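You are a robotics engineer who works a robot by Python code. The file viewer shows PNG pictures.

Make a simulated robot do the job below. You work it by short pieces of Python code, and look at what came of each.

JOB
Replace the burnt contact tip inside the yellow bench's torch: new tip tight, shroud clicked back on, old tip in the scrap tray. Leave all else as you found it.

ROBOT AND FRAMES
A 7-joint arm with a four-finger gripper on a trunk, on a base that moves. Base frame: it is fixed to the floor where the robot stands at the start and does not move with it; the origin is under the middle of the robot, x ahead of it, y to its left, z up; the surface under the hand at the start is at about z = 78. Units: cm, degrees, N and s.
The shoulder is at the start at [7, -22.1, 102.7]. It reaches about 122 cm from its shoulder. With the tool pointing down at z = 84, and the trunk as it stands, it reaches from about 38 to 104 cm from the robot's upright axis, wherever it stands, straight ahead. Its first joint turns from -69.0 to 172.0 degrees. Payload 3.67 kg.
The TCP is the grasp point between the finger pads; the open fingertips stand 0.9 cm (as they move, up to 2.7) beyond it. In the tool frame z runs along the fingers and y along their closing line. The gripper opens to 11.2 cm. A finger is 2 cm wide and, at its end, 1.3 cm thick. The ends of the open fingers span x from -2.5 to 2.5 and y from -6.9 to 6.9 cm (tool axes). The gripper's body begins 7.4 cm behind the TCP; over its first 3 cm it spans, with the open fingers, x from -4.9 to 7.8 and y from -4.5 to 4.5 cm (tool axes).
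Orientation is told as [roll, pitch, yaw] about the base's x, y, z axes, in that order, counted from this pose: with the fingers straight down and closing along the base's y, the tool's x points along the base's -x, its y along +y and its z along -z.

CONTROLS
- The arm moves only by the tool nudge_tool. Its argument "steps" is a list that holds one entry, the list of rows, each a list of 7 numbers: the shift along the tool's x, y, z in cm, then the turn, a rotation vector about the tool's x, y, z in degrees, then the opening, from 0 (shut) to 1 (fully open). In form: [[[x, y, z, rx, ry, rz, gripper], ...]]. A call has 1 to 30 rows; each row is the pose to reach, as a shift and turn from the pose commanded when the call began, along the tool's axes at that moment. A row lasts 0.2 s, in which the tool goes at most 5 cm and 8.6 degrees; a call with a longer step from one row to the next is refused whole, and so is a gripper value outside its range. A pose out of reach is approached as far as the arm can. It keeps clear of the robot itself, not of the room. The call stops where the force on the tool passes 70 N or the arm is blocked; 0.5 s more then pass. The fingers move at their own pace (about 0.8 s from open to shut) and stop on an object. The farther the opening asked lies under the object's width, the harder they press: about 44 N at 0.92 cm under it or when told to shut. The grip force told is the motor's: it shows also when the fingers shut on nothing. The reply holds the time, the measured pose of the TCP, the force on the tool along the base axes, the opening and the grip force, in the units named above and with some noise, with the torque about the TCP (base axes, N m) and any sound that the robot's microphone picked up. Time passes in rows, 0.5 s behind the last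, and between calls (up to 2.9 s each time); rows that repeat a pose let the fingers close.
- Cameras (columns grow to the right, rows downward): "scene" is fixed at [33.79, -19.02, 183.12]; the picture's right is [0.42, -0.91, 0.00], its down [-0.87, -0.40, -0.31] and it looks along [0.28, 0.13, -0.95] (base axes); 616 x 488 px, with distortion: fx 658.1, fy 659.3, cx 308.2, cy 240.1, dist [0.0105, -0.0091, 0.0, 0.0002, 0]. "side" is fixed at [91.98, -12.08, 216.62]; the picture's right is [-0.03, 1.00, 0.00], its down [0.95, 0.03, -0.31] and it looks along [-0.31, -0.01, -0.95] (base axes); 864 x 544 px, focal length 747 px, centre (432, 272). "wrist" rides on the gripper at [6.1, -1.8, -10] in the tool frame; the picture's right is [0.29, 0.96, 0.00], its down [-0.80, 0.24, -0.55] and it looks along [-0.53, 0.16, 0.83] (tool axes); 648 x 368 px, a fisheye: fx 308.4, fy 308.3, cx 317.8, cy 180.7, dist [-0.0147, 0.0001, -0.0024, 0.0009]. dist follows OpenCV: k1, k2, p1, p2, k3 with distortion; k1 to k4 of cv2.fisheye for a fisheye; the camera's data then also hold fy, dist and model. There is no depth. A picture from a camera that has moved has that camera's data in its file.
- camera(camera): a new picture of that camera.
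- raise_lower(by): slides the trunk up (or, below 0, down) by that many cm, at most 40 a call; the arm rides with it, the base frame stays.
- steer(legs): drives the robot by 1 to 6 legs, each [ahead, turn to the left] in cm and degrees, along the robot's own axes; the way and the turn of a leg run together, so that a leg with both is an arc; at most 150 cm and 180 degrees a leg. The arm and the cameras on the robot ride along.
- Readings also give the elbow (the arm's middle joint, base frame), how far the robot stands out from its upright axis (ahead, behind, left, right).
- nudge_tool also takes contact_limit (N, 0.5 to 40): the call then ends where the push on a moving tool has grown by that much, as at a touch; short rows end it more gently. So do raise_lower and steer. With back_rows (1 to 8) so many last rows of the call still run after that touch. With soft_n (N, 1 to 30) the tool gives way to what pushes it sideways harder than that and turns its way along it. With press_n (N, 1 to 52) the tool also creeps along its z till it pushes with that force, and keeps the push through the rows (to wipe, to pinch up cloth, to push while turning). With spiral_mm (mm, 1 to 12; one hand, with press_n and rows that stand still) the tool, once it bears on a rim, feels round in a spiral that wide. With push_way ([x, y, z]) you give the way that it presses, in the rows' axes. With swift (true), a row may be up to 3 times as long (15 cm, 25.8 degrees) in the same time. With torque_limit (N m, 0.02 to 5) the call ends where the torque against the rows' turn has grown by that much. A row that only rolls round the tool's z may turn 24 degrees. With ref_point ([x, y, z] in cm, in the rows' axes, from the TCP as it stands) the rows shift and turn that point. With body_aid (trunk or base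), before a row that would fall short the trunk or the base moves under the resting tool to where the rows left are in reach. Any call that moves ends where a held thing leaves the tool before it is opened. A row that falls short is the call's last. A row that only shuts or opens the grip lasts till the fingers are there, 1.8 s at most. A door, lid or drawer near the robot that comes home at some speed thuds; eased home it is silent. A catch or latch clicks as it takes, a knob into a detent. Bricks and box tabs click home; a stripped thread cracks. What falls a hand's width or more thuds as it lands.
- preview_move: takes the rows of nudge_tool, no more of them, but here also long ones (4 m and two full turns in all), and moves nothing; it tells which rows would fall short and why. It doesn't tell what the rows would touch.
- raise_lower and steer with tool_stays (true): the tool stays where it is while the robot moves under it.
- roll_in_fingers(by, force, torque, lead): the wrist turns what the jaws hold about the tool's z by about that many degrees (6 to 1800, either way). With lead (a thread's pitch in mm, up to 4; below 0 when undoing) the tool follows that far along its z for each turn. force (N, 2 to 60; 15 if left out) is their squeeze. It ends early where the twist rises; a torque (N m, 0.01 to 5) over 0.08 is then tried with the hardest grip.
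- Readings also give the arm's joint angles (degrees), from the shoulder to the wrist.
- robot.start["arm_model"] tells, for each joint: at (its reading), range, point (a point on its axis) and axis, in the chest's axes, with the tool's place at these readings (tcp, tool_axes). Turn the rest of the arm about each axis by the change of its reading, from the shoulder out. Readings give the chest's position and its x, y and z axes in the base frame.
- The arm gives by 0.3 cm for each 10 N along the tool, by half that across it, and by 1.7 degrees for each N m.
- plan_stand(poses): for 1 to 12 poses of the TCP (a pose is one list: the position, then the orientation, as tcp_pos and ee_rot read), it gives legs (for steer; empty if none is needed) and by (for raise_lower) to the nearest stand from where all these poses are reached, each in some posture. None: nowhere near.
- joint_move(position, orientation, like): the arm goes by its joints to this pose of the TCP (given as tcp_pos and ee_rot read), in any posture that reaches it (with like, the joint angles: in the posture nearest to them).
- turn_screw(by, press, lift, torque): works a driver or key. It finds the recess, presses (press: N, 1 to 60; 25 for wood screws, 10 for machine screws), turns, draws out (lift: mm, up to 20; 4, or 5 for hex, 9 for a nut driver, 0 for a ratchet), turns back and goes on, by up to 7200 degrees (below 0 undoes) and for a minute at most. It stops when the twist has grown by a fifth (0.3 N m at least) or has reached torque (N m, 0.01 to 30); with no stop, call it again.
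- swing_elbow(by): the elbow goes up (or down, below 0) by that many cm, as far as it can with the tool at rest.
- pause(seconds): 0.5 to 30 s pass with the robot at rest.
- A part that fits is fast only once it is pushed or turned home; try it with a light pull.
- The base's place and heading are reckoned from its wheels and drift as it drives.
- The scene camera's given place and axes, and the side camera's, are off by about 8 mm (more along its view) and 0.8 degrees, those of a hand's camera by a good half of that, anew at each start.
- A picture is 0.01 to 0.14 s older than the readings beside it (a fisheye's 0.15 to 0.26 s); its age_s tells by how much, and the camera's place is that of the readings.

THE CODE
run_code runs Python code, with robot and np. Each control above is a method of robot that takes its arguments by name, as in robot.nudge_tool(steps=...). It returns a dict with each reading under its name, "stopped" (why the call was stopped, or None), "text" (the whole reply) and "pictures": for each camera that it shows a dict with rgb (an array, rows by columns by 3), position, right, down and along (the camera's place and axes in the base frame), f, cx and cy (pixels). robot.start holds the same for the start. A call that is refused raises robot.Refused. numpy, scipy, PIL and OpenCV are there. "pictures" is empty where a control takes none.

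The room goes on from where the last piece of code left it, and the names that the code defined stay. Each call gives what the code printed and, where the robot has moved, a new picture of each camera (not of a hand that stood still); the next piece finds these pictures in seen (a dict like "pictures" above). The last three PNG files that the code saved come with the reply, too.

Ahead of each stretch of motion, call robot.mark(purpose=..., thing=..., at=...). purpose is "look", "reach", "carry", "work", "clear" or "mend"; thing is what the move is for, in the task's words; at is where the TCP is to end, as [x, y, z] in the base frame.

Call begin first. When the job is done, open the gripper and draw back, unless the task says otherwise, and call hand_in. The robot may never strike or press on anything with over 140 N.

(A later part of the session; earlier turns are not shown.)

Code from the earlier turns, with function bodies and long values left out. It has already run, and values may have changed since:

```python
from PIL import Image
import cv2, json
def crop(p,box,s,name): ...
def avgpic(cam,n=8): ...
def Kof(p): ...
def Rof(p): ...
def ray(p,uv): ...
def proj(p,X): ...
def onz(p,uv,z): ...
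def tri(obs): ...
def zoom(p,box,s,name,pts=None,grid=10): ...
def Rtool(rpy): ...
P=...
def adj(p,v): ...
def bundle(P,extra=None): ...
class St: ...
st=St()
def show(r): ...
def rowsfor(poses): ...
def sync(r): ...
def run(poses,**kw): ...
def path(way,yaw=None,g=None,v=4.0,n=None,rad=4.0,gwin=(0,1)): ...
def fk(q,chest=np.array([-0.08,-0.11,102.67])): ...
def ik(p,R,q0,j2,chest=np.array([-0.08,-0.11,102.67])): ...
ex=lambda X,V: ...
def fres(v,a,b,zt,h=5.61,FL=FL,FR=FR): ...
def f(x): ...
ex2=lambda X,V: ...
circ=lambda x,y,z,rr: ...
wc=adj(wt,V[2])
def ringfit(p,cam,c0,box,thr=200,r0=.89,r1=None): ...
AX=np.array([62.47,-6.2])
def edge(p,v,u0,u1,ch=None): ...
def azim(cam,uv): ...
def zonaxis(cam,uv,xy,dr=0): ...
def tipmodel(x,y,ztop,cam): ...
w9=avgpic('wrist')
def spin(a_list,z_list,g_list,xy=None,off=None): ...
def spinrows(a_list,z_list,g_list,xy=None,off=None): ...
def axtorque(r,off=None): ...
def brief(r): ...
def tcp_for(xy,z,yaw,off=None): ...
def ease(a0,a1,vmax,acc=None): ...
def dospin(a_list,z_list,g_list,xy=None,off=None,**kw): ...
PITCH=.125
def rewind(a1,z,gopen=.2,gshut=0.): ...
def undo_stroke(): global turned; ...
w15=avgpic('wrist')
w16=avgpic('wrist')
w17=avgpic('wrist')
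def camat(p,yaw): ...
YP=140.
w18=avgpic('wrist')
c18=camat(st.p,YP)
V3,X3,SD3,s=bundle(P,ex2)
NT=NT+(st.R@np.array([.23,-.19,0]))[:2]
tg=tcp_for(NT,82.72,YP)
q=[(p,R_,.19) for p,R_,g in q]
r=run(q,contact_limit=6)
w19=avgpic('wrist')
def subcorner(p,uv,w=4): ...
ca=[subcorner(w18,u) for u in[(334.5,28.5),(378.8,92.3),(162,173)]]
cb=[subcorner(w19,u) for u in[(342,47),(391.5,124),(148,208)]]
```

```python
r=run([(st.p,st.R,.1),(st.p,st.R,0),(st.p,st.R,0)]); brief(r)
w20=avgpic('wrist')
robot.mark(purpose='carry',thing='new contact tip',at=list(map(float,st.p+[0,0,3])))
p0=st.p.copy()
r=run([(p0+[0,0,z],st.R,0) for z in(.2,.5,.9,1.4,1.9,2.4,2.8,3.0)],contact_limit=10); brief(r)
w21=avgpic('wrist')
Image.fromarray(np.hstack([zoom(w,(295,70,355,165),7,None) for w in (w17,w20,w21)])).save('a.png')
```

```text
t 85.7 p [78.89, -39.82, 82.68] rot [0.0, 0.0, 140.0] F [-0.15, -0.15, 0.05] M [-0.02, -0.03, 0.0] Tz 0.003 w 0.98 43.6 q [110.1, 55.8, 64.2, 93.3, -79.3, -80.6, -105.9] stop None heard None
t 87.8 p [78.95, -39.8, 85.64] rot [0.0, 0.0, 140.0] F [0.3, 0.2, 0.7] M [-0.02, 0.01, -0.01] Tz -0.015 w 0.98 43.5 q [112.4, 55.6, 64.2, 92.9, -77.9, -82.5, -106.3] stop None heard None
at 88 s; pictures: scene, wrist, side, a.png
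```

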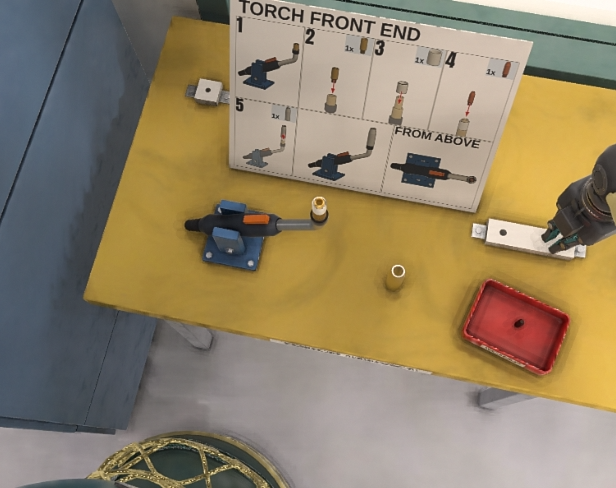

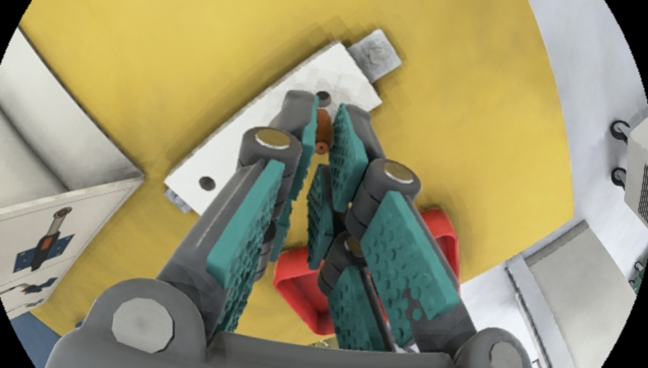

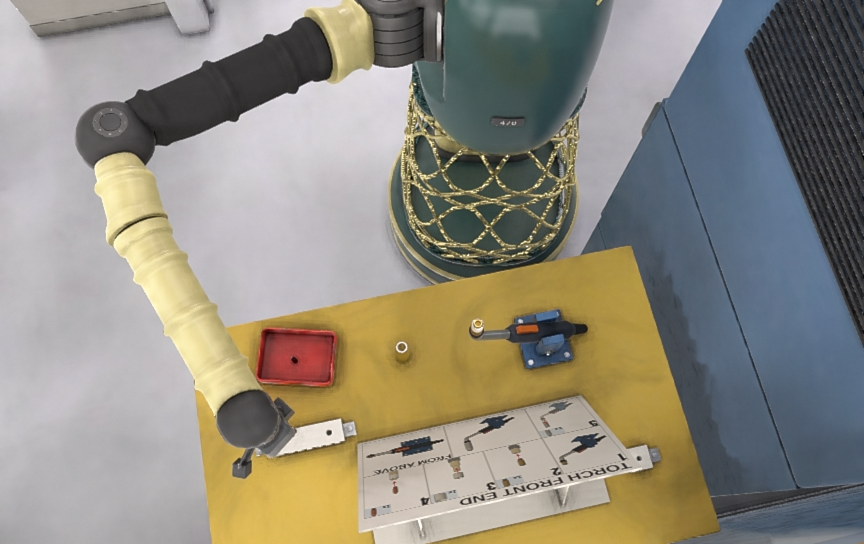

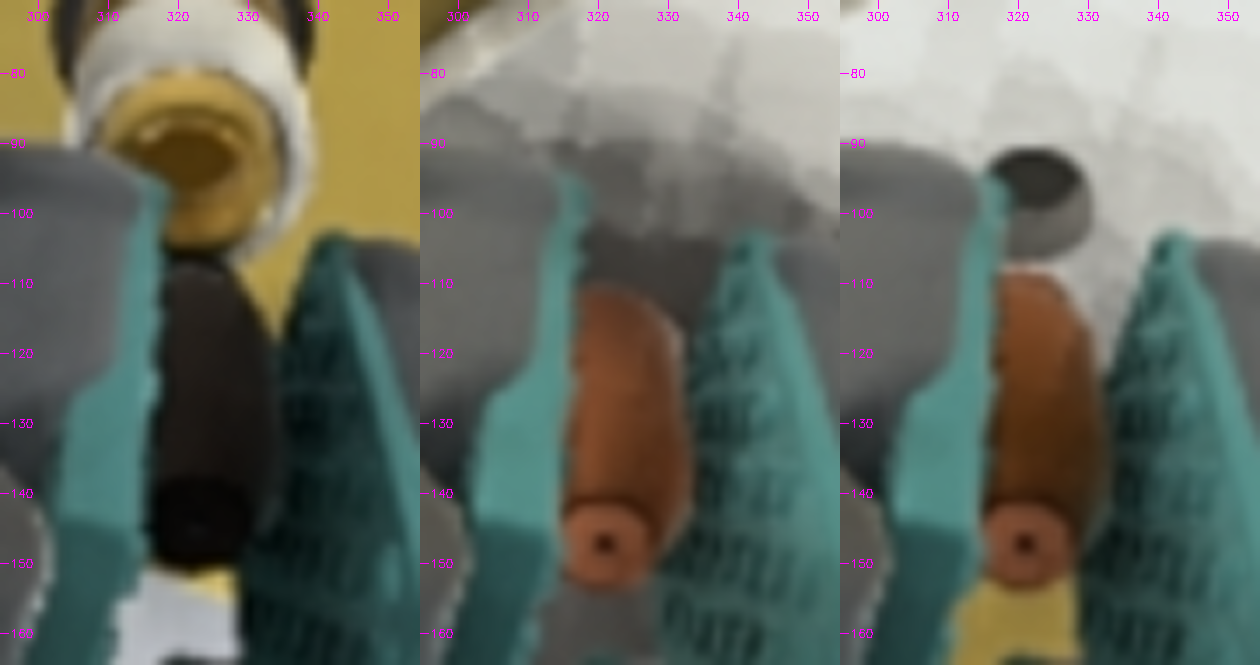

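```python
OF2=(1.37,0)
tg=tcp_for(AX,107.0,200,OF2)
robot.mark(purpose='carry',thing='new contact tip',at=list(map(float,tg)))
q=path([(76.5,-38.5,94),(tg[0]+1,tg[1]-5,109.5),tg],yaw=200,v=4.4,rad=6)
pv=robot.preview_move(steps=[rowsfor(q)])['text']; print(len(q),pv)
if 'every row' in pv:
    r=run(q); st.yaw=200.; brief(r)
w22=avgpic('wrist')
Image.fromarray(np.hstack([zoom(w,(295,45,355,165),9,None) for w in (w17,w22)])).save('a.png')
```

```text
17 every row is in reach
t 91.7 p [61.27, -6.59, 106.98] rot [0.1, 0.0, -160.1] F [-1.2, 0.2, -0.4] M [0.02, -0.01, -0.05] Tz -0.059 w 0.98 43.0 q [123.5, 37.9, 81.0, 111.8, -61.4, -91.7, -127.7] stop None heard None
at 92 s; pictures: scene, wrist, side, a.png
```

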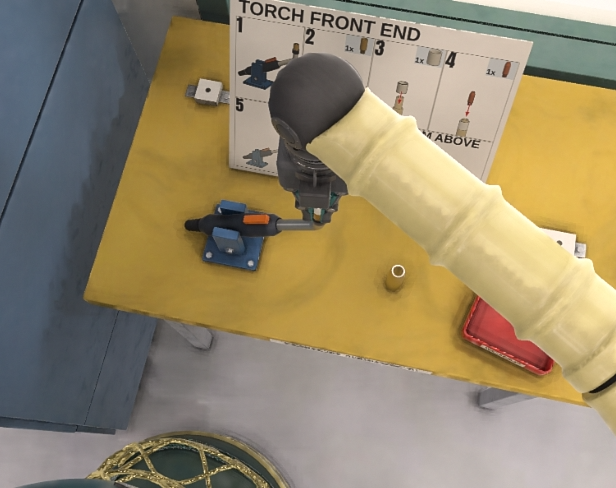

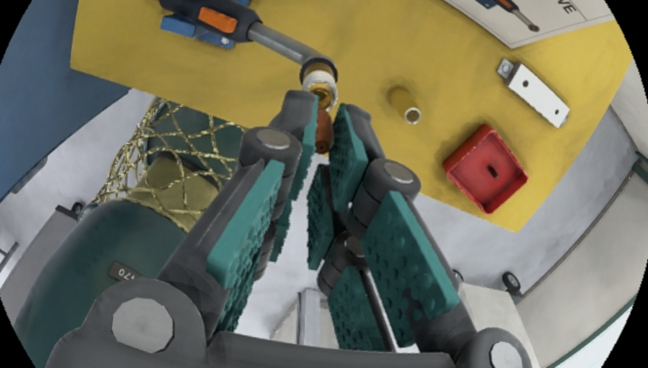

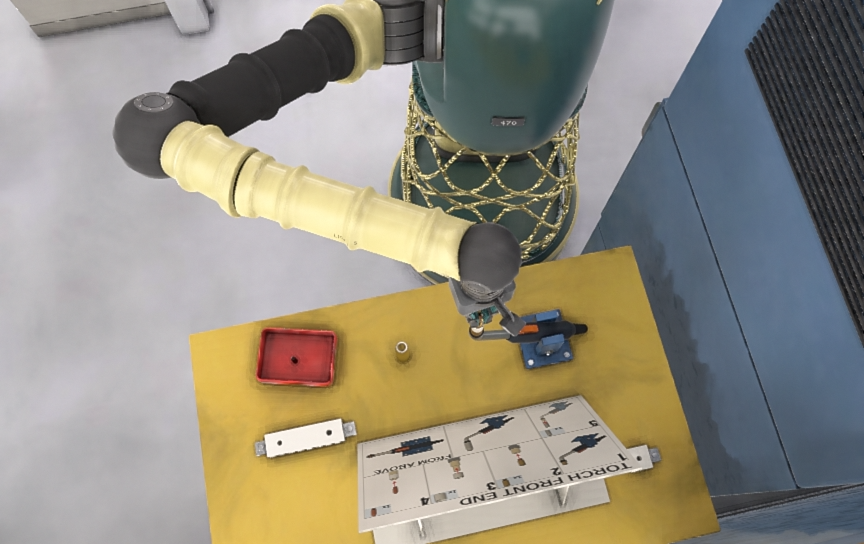

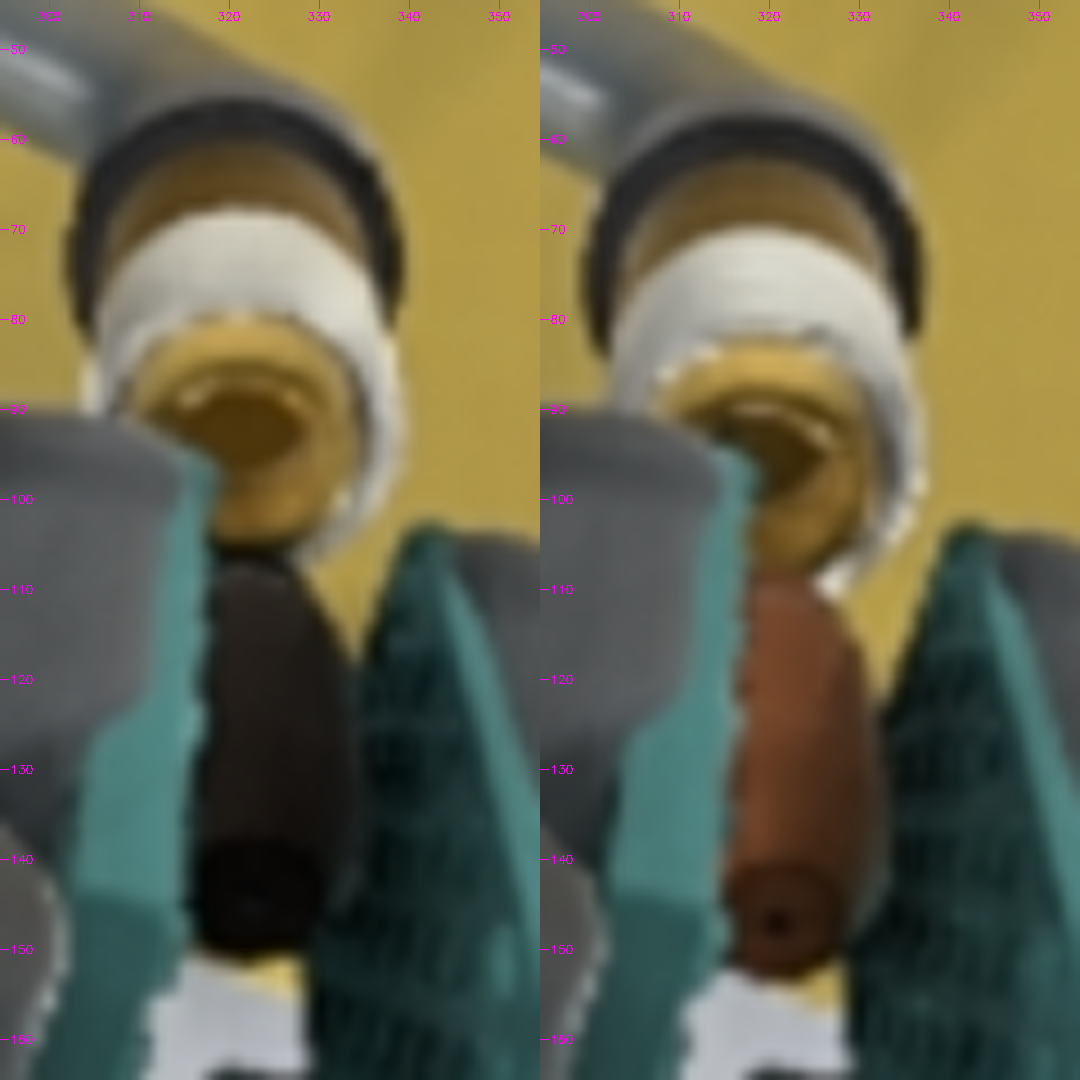

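```python
h=onz(wc,(319.3,98.3),107.0-101.3); t=onz(wc,(321,147.2),.47); print(h.round(2),t.round(2),onz(wc,(321.5,95.5),107.42-101.3).round(2))
AX2=AX+(st.R@np.array([.10,-.08,0]))[:2]; print(AX2)
r=dospin([200]*4,[106.7,106.2,105.8,105.7],[0]*4,xy=AX2,off=OF2,contact_limit=4)
w23=avgpic('wrist')
Image.fromarray(np.hstack([zoom(w,(295,55,355,165),9,None) for w in (w16,w23)])).save('a.png')
```

```text
[ 1.33 -0.04  5.7 ] [1.24 0.02 0.47] [1.38 0.07 6.12]
[62.53660765 -6.09062258]
t 93.1 p [61.27, -6.62, 105.67] rot [0.1, 0.0, -160.1] F [-0.3, 0.8, -0.3] M [0.02, -0.02, -0.03] Tz -0.043 w 0.98 43.4 q [123.0, 37.9, 80.2, 112.4, -62.1, -90.6, -127.5] stop None heard None
at 93 s; pictures: scene, wrist, side, a.png
```

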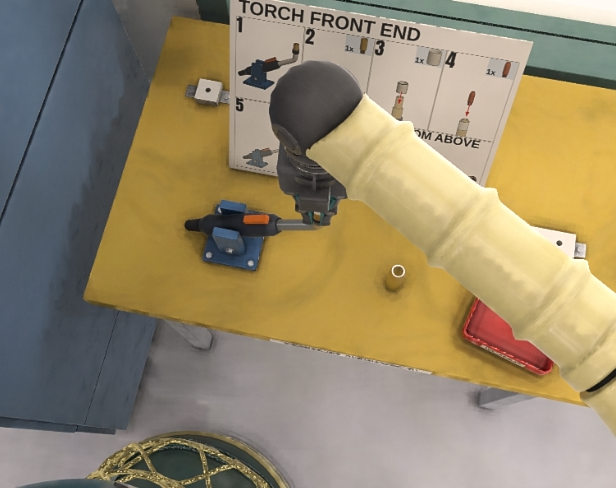

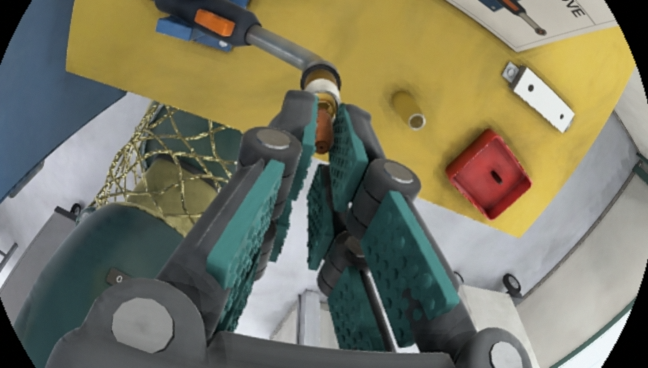

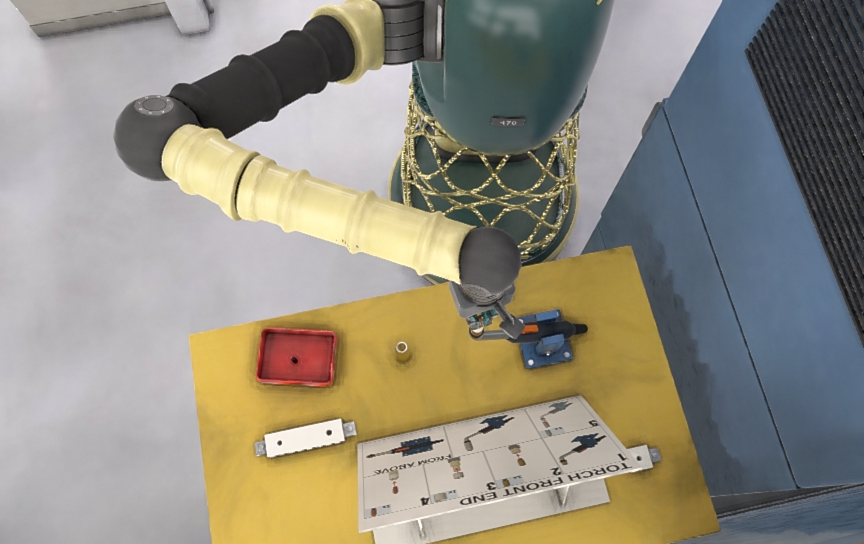

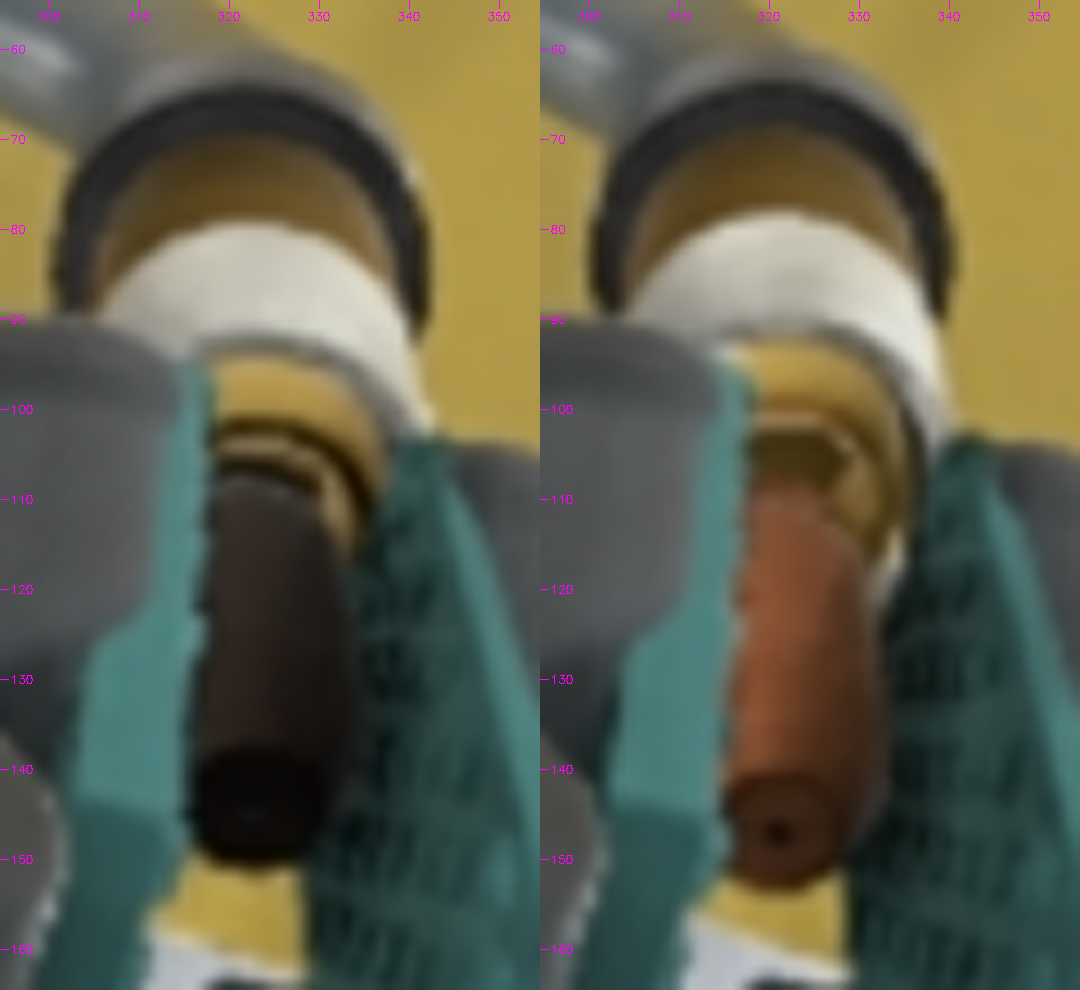

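```python
zs=list(np.arange(105.6,104.25,-.1))
r=dospin([200]*len(zs),zs,[0]*len(zs),xy=AX2,off=OF2,contact_limit=4); print(r['text'])
w24=avgpic('wrist')
Image.fromarray(np.hstack([zoom(w,(295,55,355,165),7,None) for w in (w15,w16,w24)])).save('a.png')
```

```text
t 95.7 p [61.21, -6.65, 104.79] rot [0.1, 0.0, -160.2] F [0.9, -1.9, 1.1] M [-0.01, -0.03, -0.05] Tz -0.019 w 0.98 44.0 q [122.2, 38.1, 80.4, 112.9, -62.9, -90.5, -127.1] stop stopped in row 11: the force on the tool changed by as much as was asked; the commanded pose now lies on the row's line, as far along as the tool got heard None
time_s: 95.7
tcp_pos: [61.21, -6.65, 104.79]
ee_rot: [0.1, 0.0, -160.2]
contact_force: [0.9, -1.9, 1.1]
moment: [-0.01, -0.03, -0.05]
grip_width: 0.98
gripper_force: 44.0
joint angles: [122.2, 38.1, 80.4, 112.9, -62.9, -90.5, -127.1]
elbow: [44.06, -51.26, 125.05]
joints allow a turn about the tool's z of: [360.0, -50.0]
trunk travel left (down, up): [-47.4, 36.6]
robot x, y, heading: [0.12, 0.07, -0.1]
stands out: [68.9, 28.0, 30.0, 59.7]
chest position: [-0.01, -0.08, 102.68]
chest axes: [[1.0, 0.0, -0.0002], [0.0, 1.0, 0.0005], [0.0002, -0.0005, 1.0]]
stopped in row 11: the force on the tool changed by as much as was asked; the commanded pose now lies on the row's line, as far along as the tool got
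at 96 s; pictures: scene, wrist, side, a.png
```

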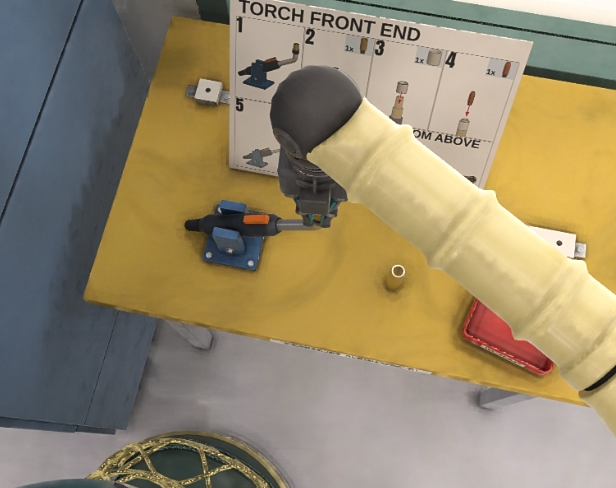

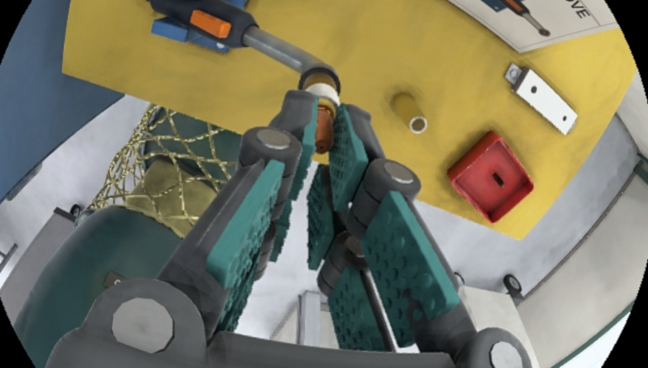

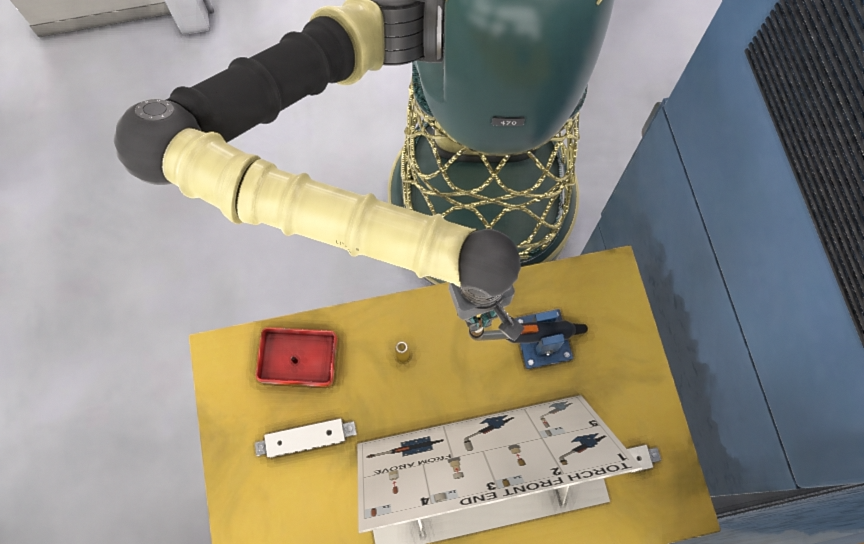

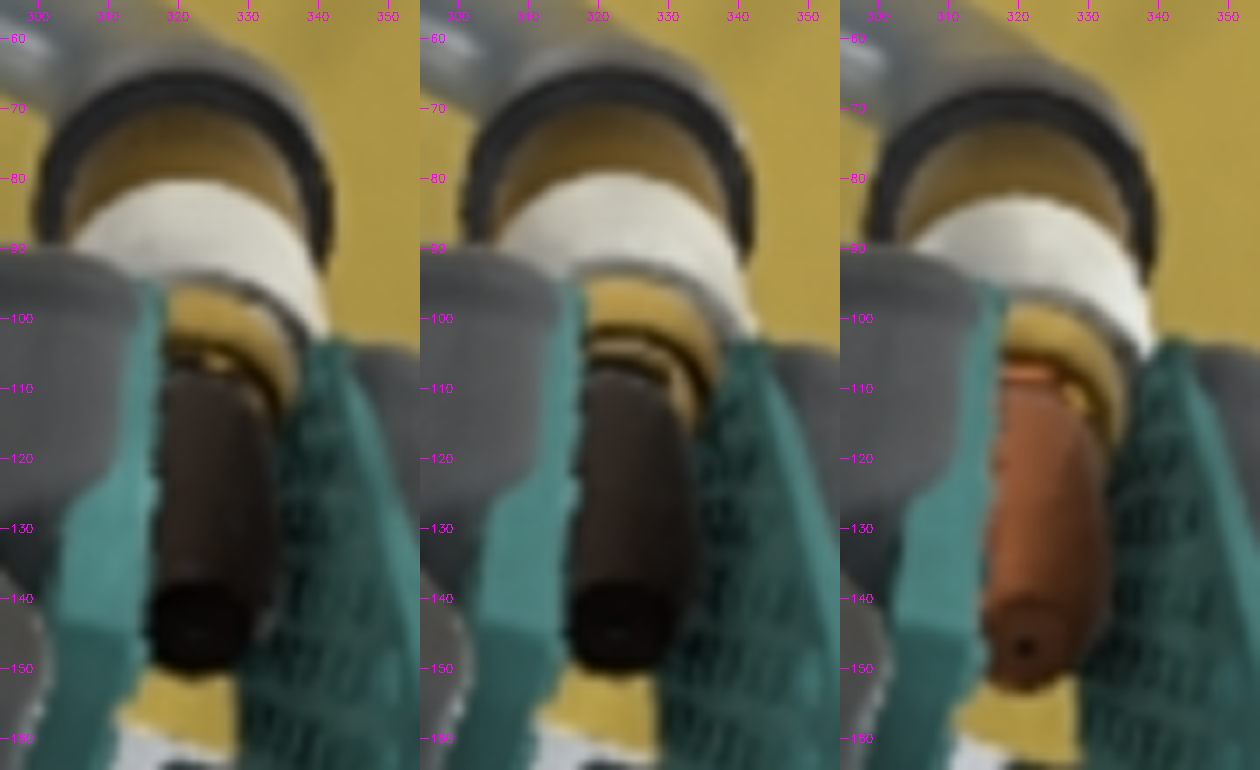

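```python
Z0=104.75
st.p=tcp_for(AX2,Z0,200,OF2); st.R=Rtool([0,0,200]); st.yaw=200.
AX3=(AX+AX2)/2
robot.mark(purpose='work',thing='new contact tip',at=list(map(float,tcp_for(AX3,104.25,-100,OF2))))
A=ease(200,-100,12,3); print(len(A))
r=dospin(A,Z0-(200-A)/360*PITCH-.15*np.clip((200-A)/15,0,1),[0]*len(A),xy=AX3,off=OF2,swift=True,torque_limit=.16); print(r['text'])
w25=avgpic('wrist')
Image.fromarray(np.hstack([zoom(w,(295,55,355,165),9,None) for w in (w24,w25)])).save('a.png')
```

```text
28
t 101.7 p [62.2, -7.54, 104.77] rot [0.0, 0.0, -100.3] F [-2.2, 0.5, 2.1] M [0.15, 0.07, 0.09] Tz 0.056 w 0.98 43.0 q [162.2, 8.5, 24.3, 112.0, -17.8, -56.0, 131.7] stop None heard None
time_s: 101.7
tcp_pos: [62.2, -7.54, 104.77]
ee_rot: [0.0, 0.0, -100.3]
contact_force: [-2.2, 0.5, 2.1]
moment: [0.15, 0.07, 0.09]
grip_width: 0.98
gripper_force: 43.0
joint angles: [162.2, 8.5, 24.3, 112.0, -17.8, -56.0, 131.7]
elbow: [25.82, -28.25, 150.74]
joints allow a turn about the tool's z of: [70.0, -350.0]
trunk travel left (down, up): [-47.4, 36.6]
robot x, y, heading: [0.12, 0.07, -0.1]
stands out: [68.9, 28.0, 30.0, 36.2]
chest position: [-0.06, -0.04, 102.67]
chest axes: [[1.0, 0.0, 0.0003], [0.0, 1.0, 0.0002], [-0.0003, -0.0002, 1.0]]
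at 102 s; pictures: scene, wrist, side, a.png
```

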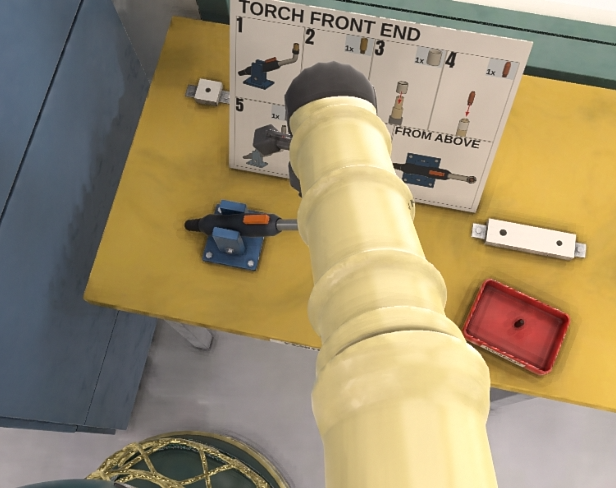

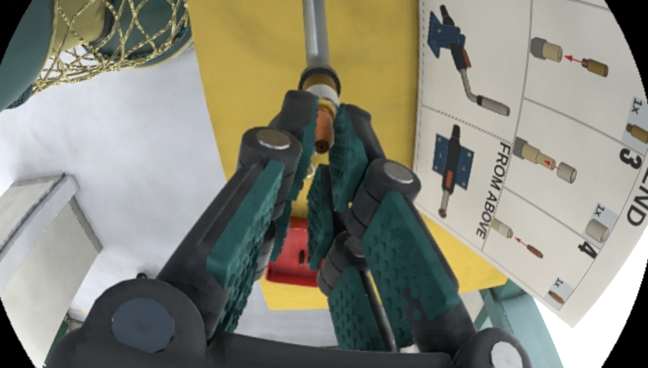

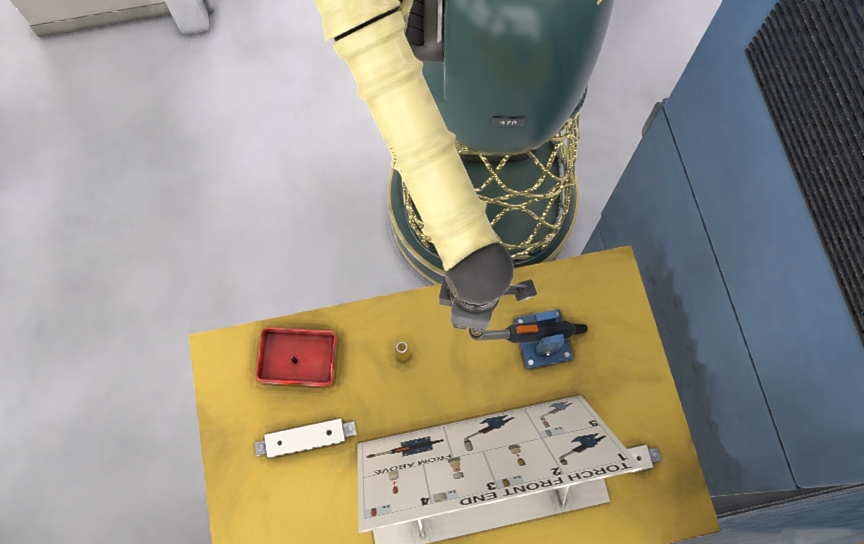

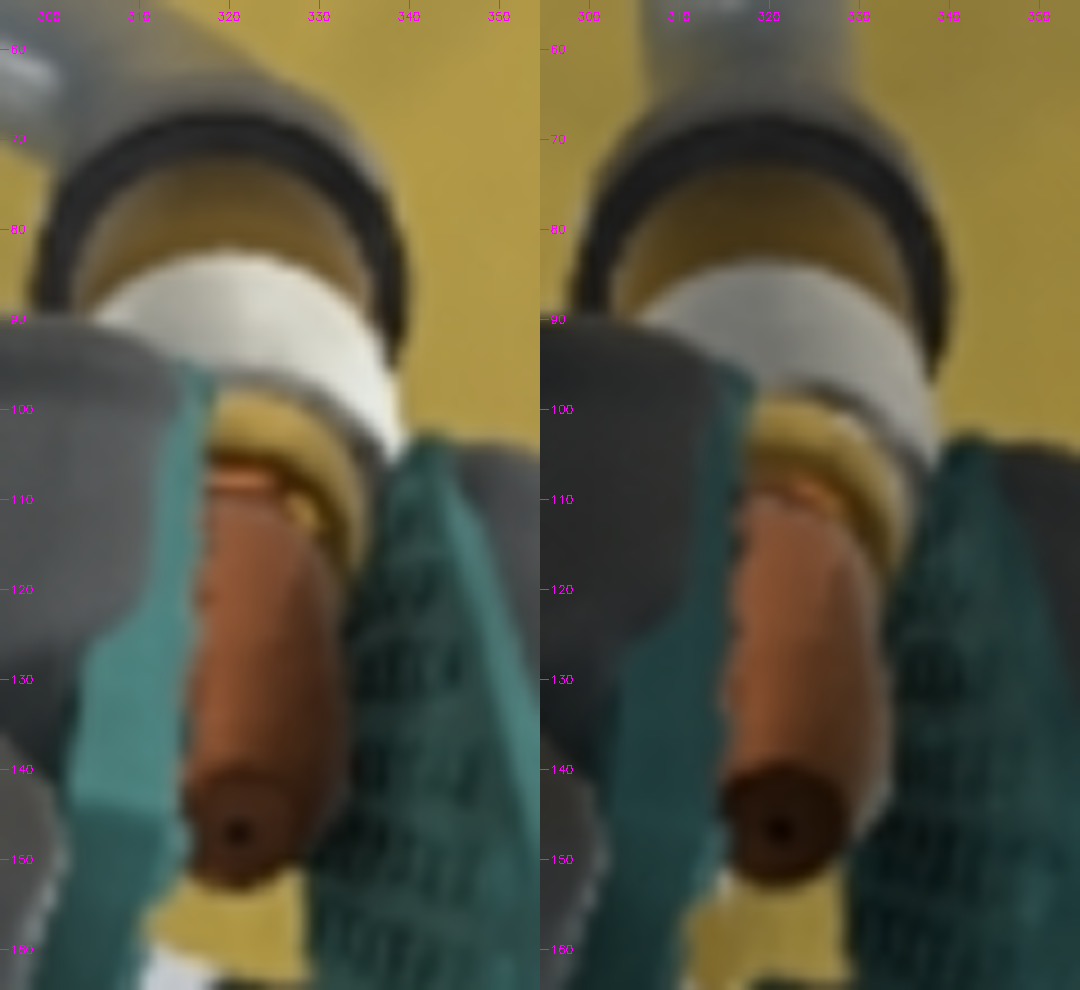

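```python
z=st.p[2]
r=dospin([-100]*3,[z+.38]*3,[0]*3,xy=AX3,off=OF2)
w26=avgpic('wrist')
Image.fromarray(np.hstack([zoom(w,(295,55,355,165),9,None) for w in (w25,w26)])).save('a.png')
```

```text
t 102.3 p [62.2, -7.54, 104.77] rot [-0.1, -0.1, -100.3] F [-2.49, 3.82, -5.14] M [0.11, 0.05, 0.03] Tz -0.017 w 0.98 43.5 q [162.3, 8.4, 24.3, 112.0, -17.7, -56.1, 131.7] stop None heard None
at 102 s; pictures: scene, wrist, side, a.png
```

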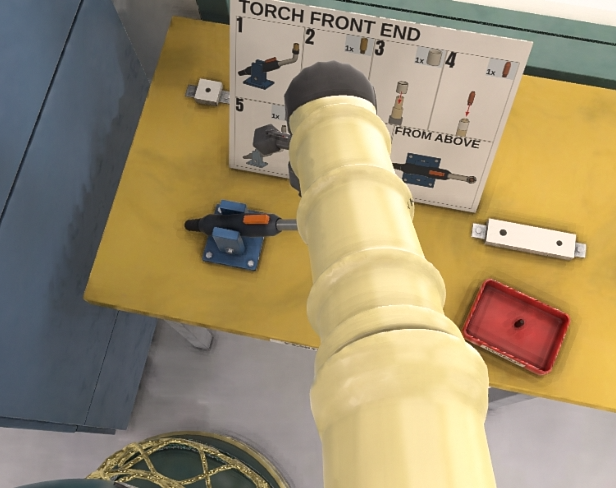

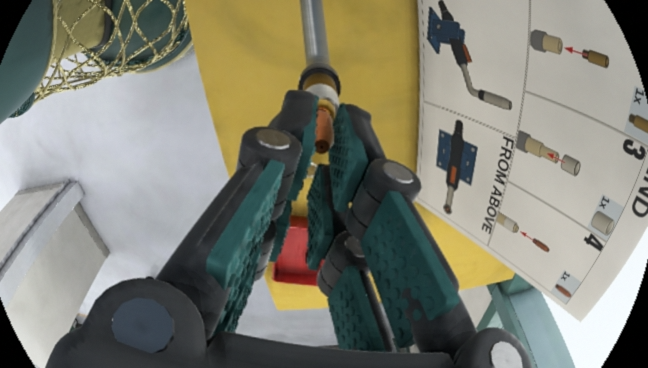

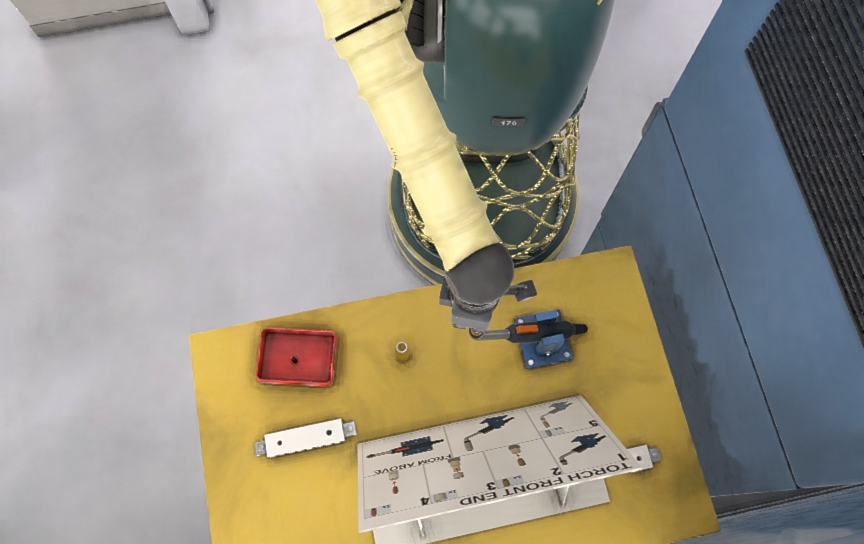

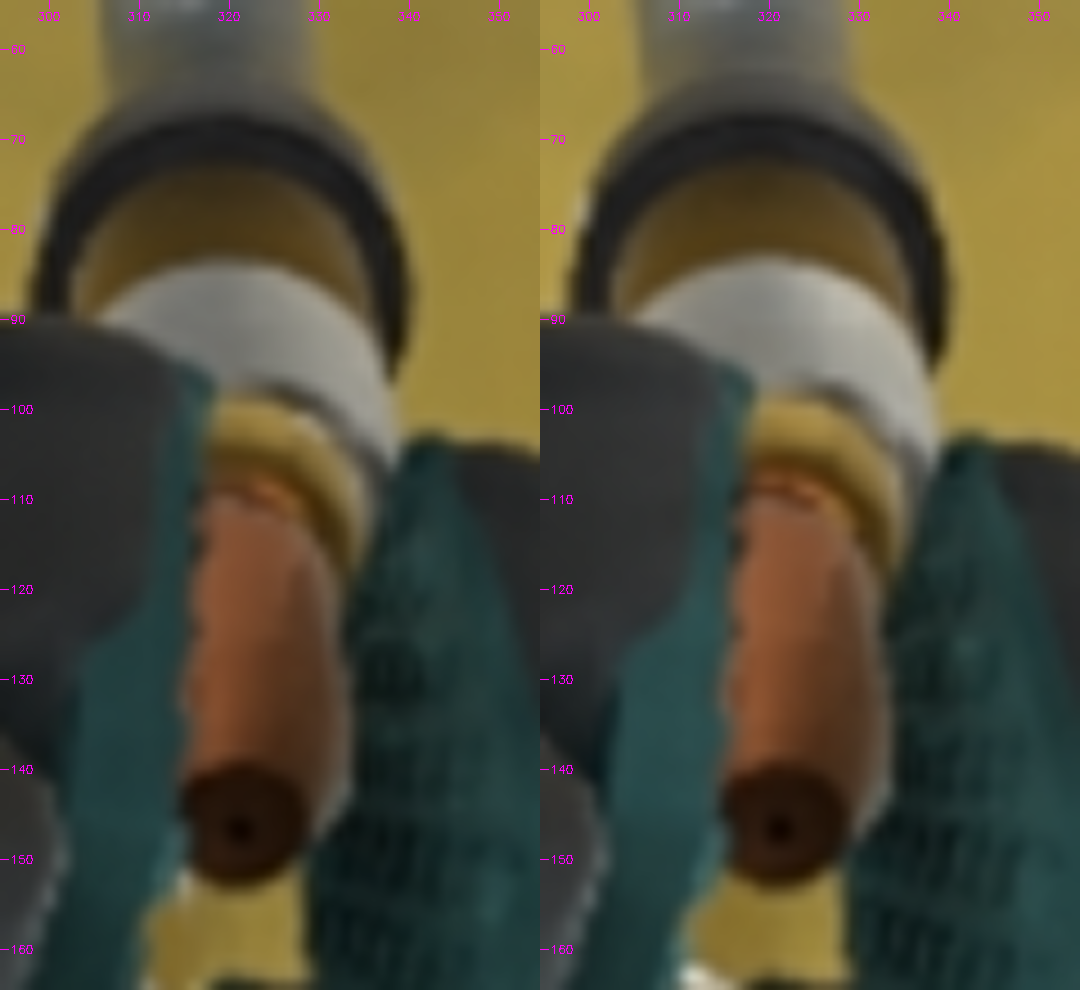

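```python
inn=300.
def in_stroke(vmax=14,tl=.13):
    global inn
    z=Z0-inn/360*PITCH
    r=rewind(200,z)
    if r['stopped']: return r
    A=ease(200,-100,vmax,vmax/3)
    r=dospin(A,z-(200-A)/360*PITCH,[0]*len(A),swift=True,torque_limit=tl)
    if not r['stopped']: inn+=300
    return r
for i in range(3):
    r=in_stroke(); print(inn)
    if r['stopped']: break
w27=avgpic('wrist')
Image.fromarray(np.hstack([zoom(w,(295,55,355,165),7,None) for w in (w9,w26,w27)])).save('a.png')
```

```text
t 107.0 p [61.06, -6.74, 104.8] rot [-0.1, -0.1, -159.8] F [-0.46, 0.33, 0.98] M [0.04, 0.03, 0.03] Tz 0.023 w 0.98 43.8 q [122.2, 38.3, 80.4, 113.1, -62.7, -90.3, -127.5] stop None heard None
t 112.1 p [62.22, -7.6, 104.6] rot [0.0, 0.0, -100.1] F [-0.3, 1.9, 0.4] M [0.07, 0.03, 0.03] Tz 0.021 w 0.98 43.9 q [161.7, 9.7, 25.2, 112.2, -19.5, -56.3, 133.0] stop None heard None
600.0
t 117.6 p [61.15, -6.72, 104.66] rot [-0.3, 0.2, -160.1] F [1.3, 0.59, 0.82] M [0.05, -0.11, 0.02] Tz 0.018 w 0.98 43.4 q [121.3, 38.5, 81.4, 113.3, -63.3, -90.7, -126.8] stop None heard None
t 122.8 p [62.24, -7.62, 104.63] rot [0.0, 0.3, -100.4] F [-1.8, 2.7, 3.2] M [0.17, -0.02, 0.05] Tz 0.016 w 0.98 43.7 q [161.4, 10.3, 25.6, 112.2, -20.1, -56.5, 133.6] stop None heard None
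900.0
t 128.4 p [61.02, -6.82, 104.57] rot [-0.2, -0.2, -159.8] F [1.25, 0.57, -0.09] M [0.0, -0.08, 0.01] Tz 0.008 w 0.98 43.8 q [121.1, 38.5, 81.4, 113.3, -63.2, -90.9, -127.1] stop None heard None
t 133.5 p [62.21, -7.76, 104.43] rot [0.0, 0.2, -99.8] F [-2.1, -2.3, 1.4] M [0.01, 0.01, 0.04] Tz 0.015 w 0.98 43.3 q [161.0, 10.8, 26.1, 112.3, -21.1, -56.4, 134.1] stop None heard None
1200.0
at 133 s; pictures: scene, wrist, side, a.png
```

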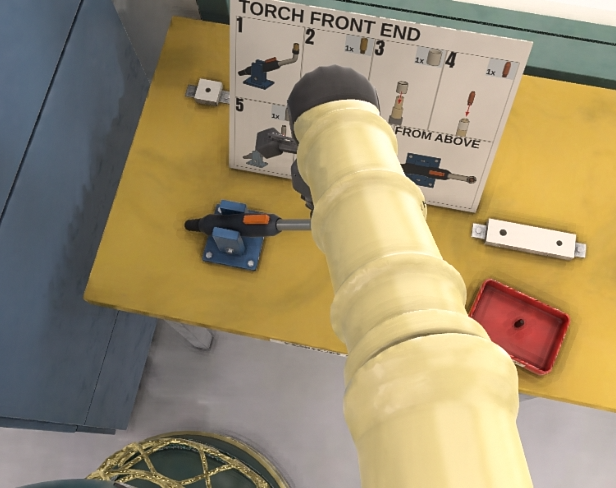

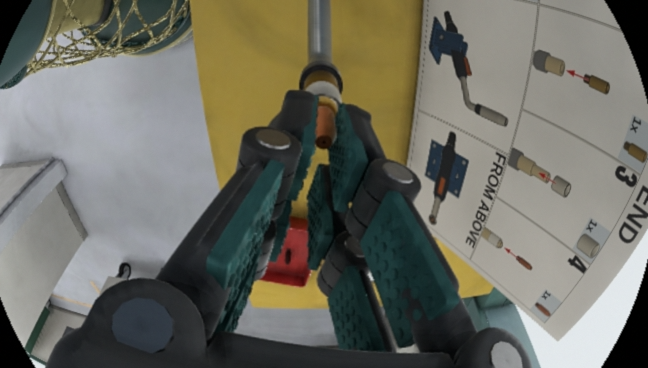

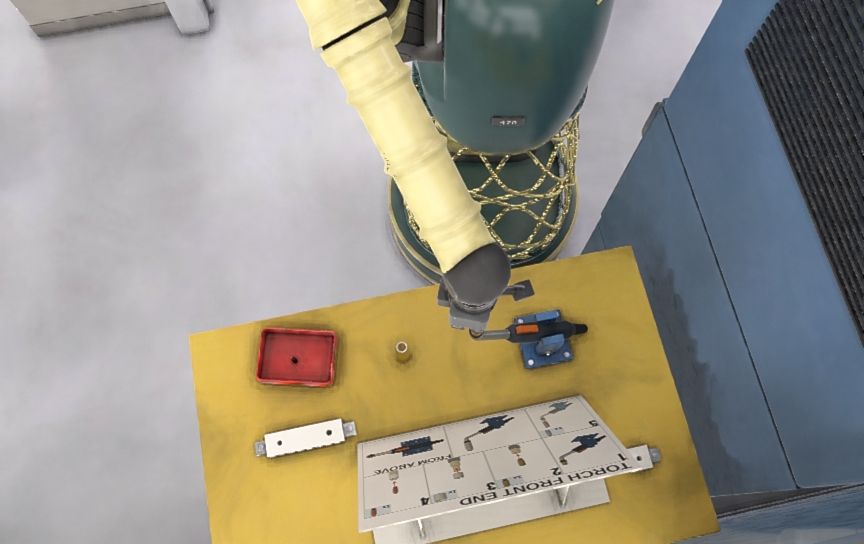

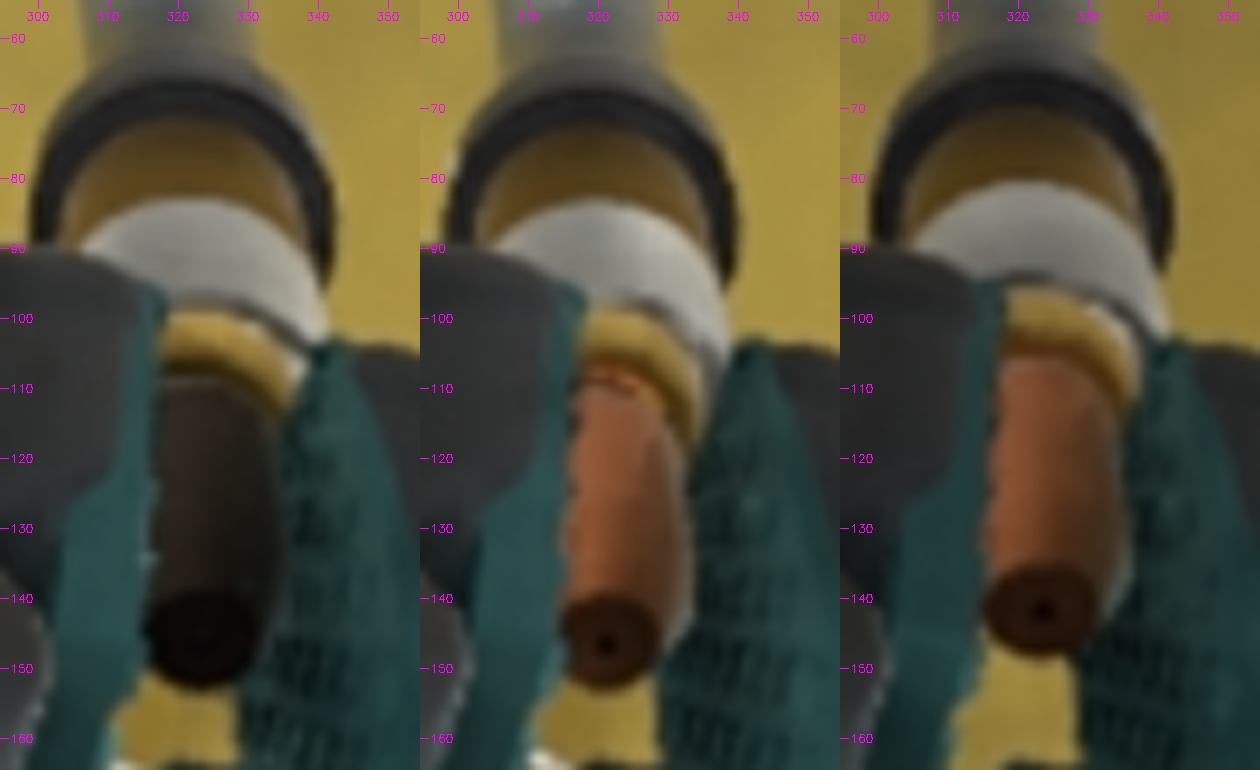

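```python
z=104.25
r=rewind(200,z)
A=ease(200,0,7.2,3.6); print(len(A))
r=dospin(A,z-(200-A)/360*PITCH,[0]*len(A),torque_limit=.12); print(r['text'])
w28=avgpic('wrist')
Image.fromarray(np.hstack([zoom(w,(295,55,355,165),7,None) for w in (w9,w27,w28)])).save('a.png')
```

```text
t 138.2 p [60.98, -6.71, 104.26] rot [-0.1, 0.0, -159.9] F [-1.31, 0.19, 0.97] M [0.0, 0.11, -0.03] Tz -0.039 w 0.98 44.3 q [120.5, 38.6, 81.9, 113.5, -63.7, -91.0, -126.6] stop None heard None
29
t 144.4 p [64.15, -6.19, 104.27] rot [0.2, -0.1, -0.2] F [2.4, -0.9, 5.7] M [-0.07, -0.04, 0.04] Tz 0.027 w 0.98 43.5 q [145.4, 26.5, 48.3, 109.5, -45.4, -69.7, 56.2] stop None heard None
time_s: 144.4
tcp_pos: [64.15, -6.19, 104.27]
ee_rot: [0.2, -0.1, -0.2]
contact_force: [2.4, -0.9, 5.7]
moment: [-0.07, -0.04, 0.04]
grip_width: 0.98
gripper_force: 43.5
joint angles: [145.4, 26.5, 48.3, 109.5, -45.4, -69.7, 56.2]
elbow: [36.08, -42.8, 140.63]
joints allow a turn about the tool's z of: [160.0, -250.0]
trunk travel left (down, up): [-47.4, 36.6]
robot x, y, heading: [0.12, 0.07, -0.1]
stands out: [70.2, 28.0, 30.0, 52.2]
chest position: [0.1, -0.01, 102.57]
chest axes: [[1.0, -0.0001, -0.0003], [0.0001, 1.0, 0.0003], [0.0003, -0.0003, 1.0]]
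at 144 s; pictures: scene, wrist, side, a.png
```

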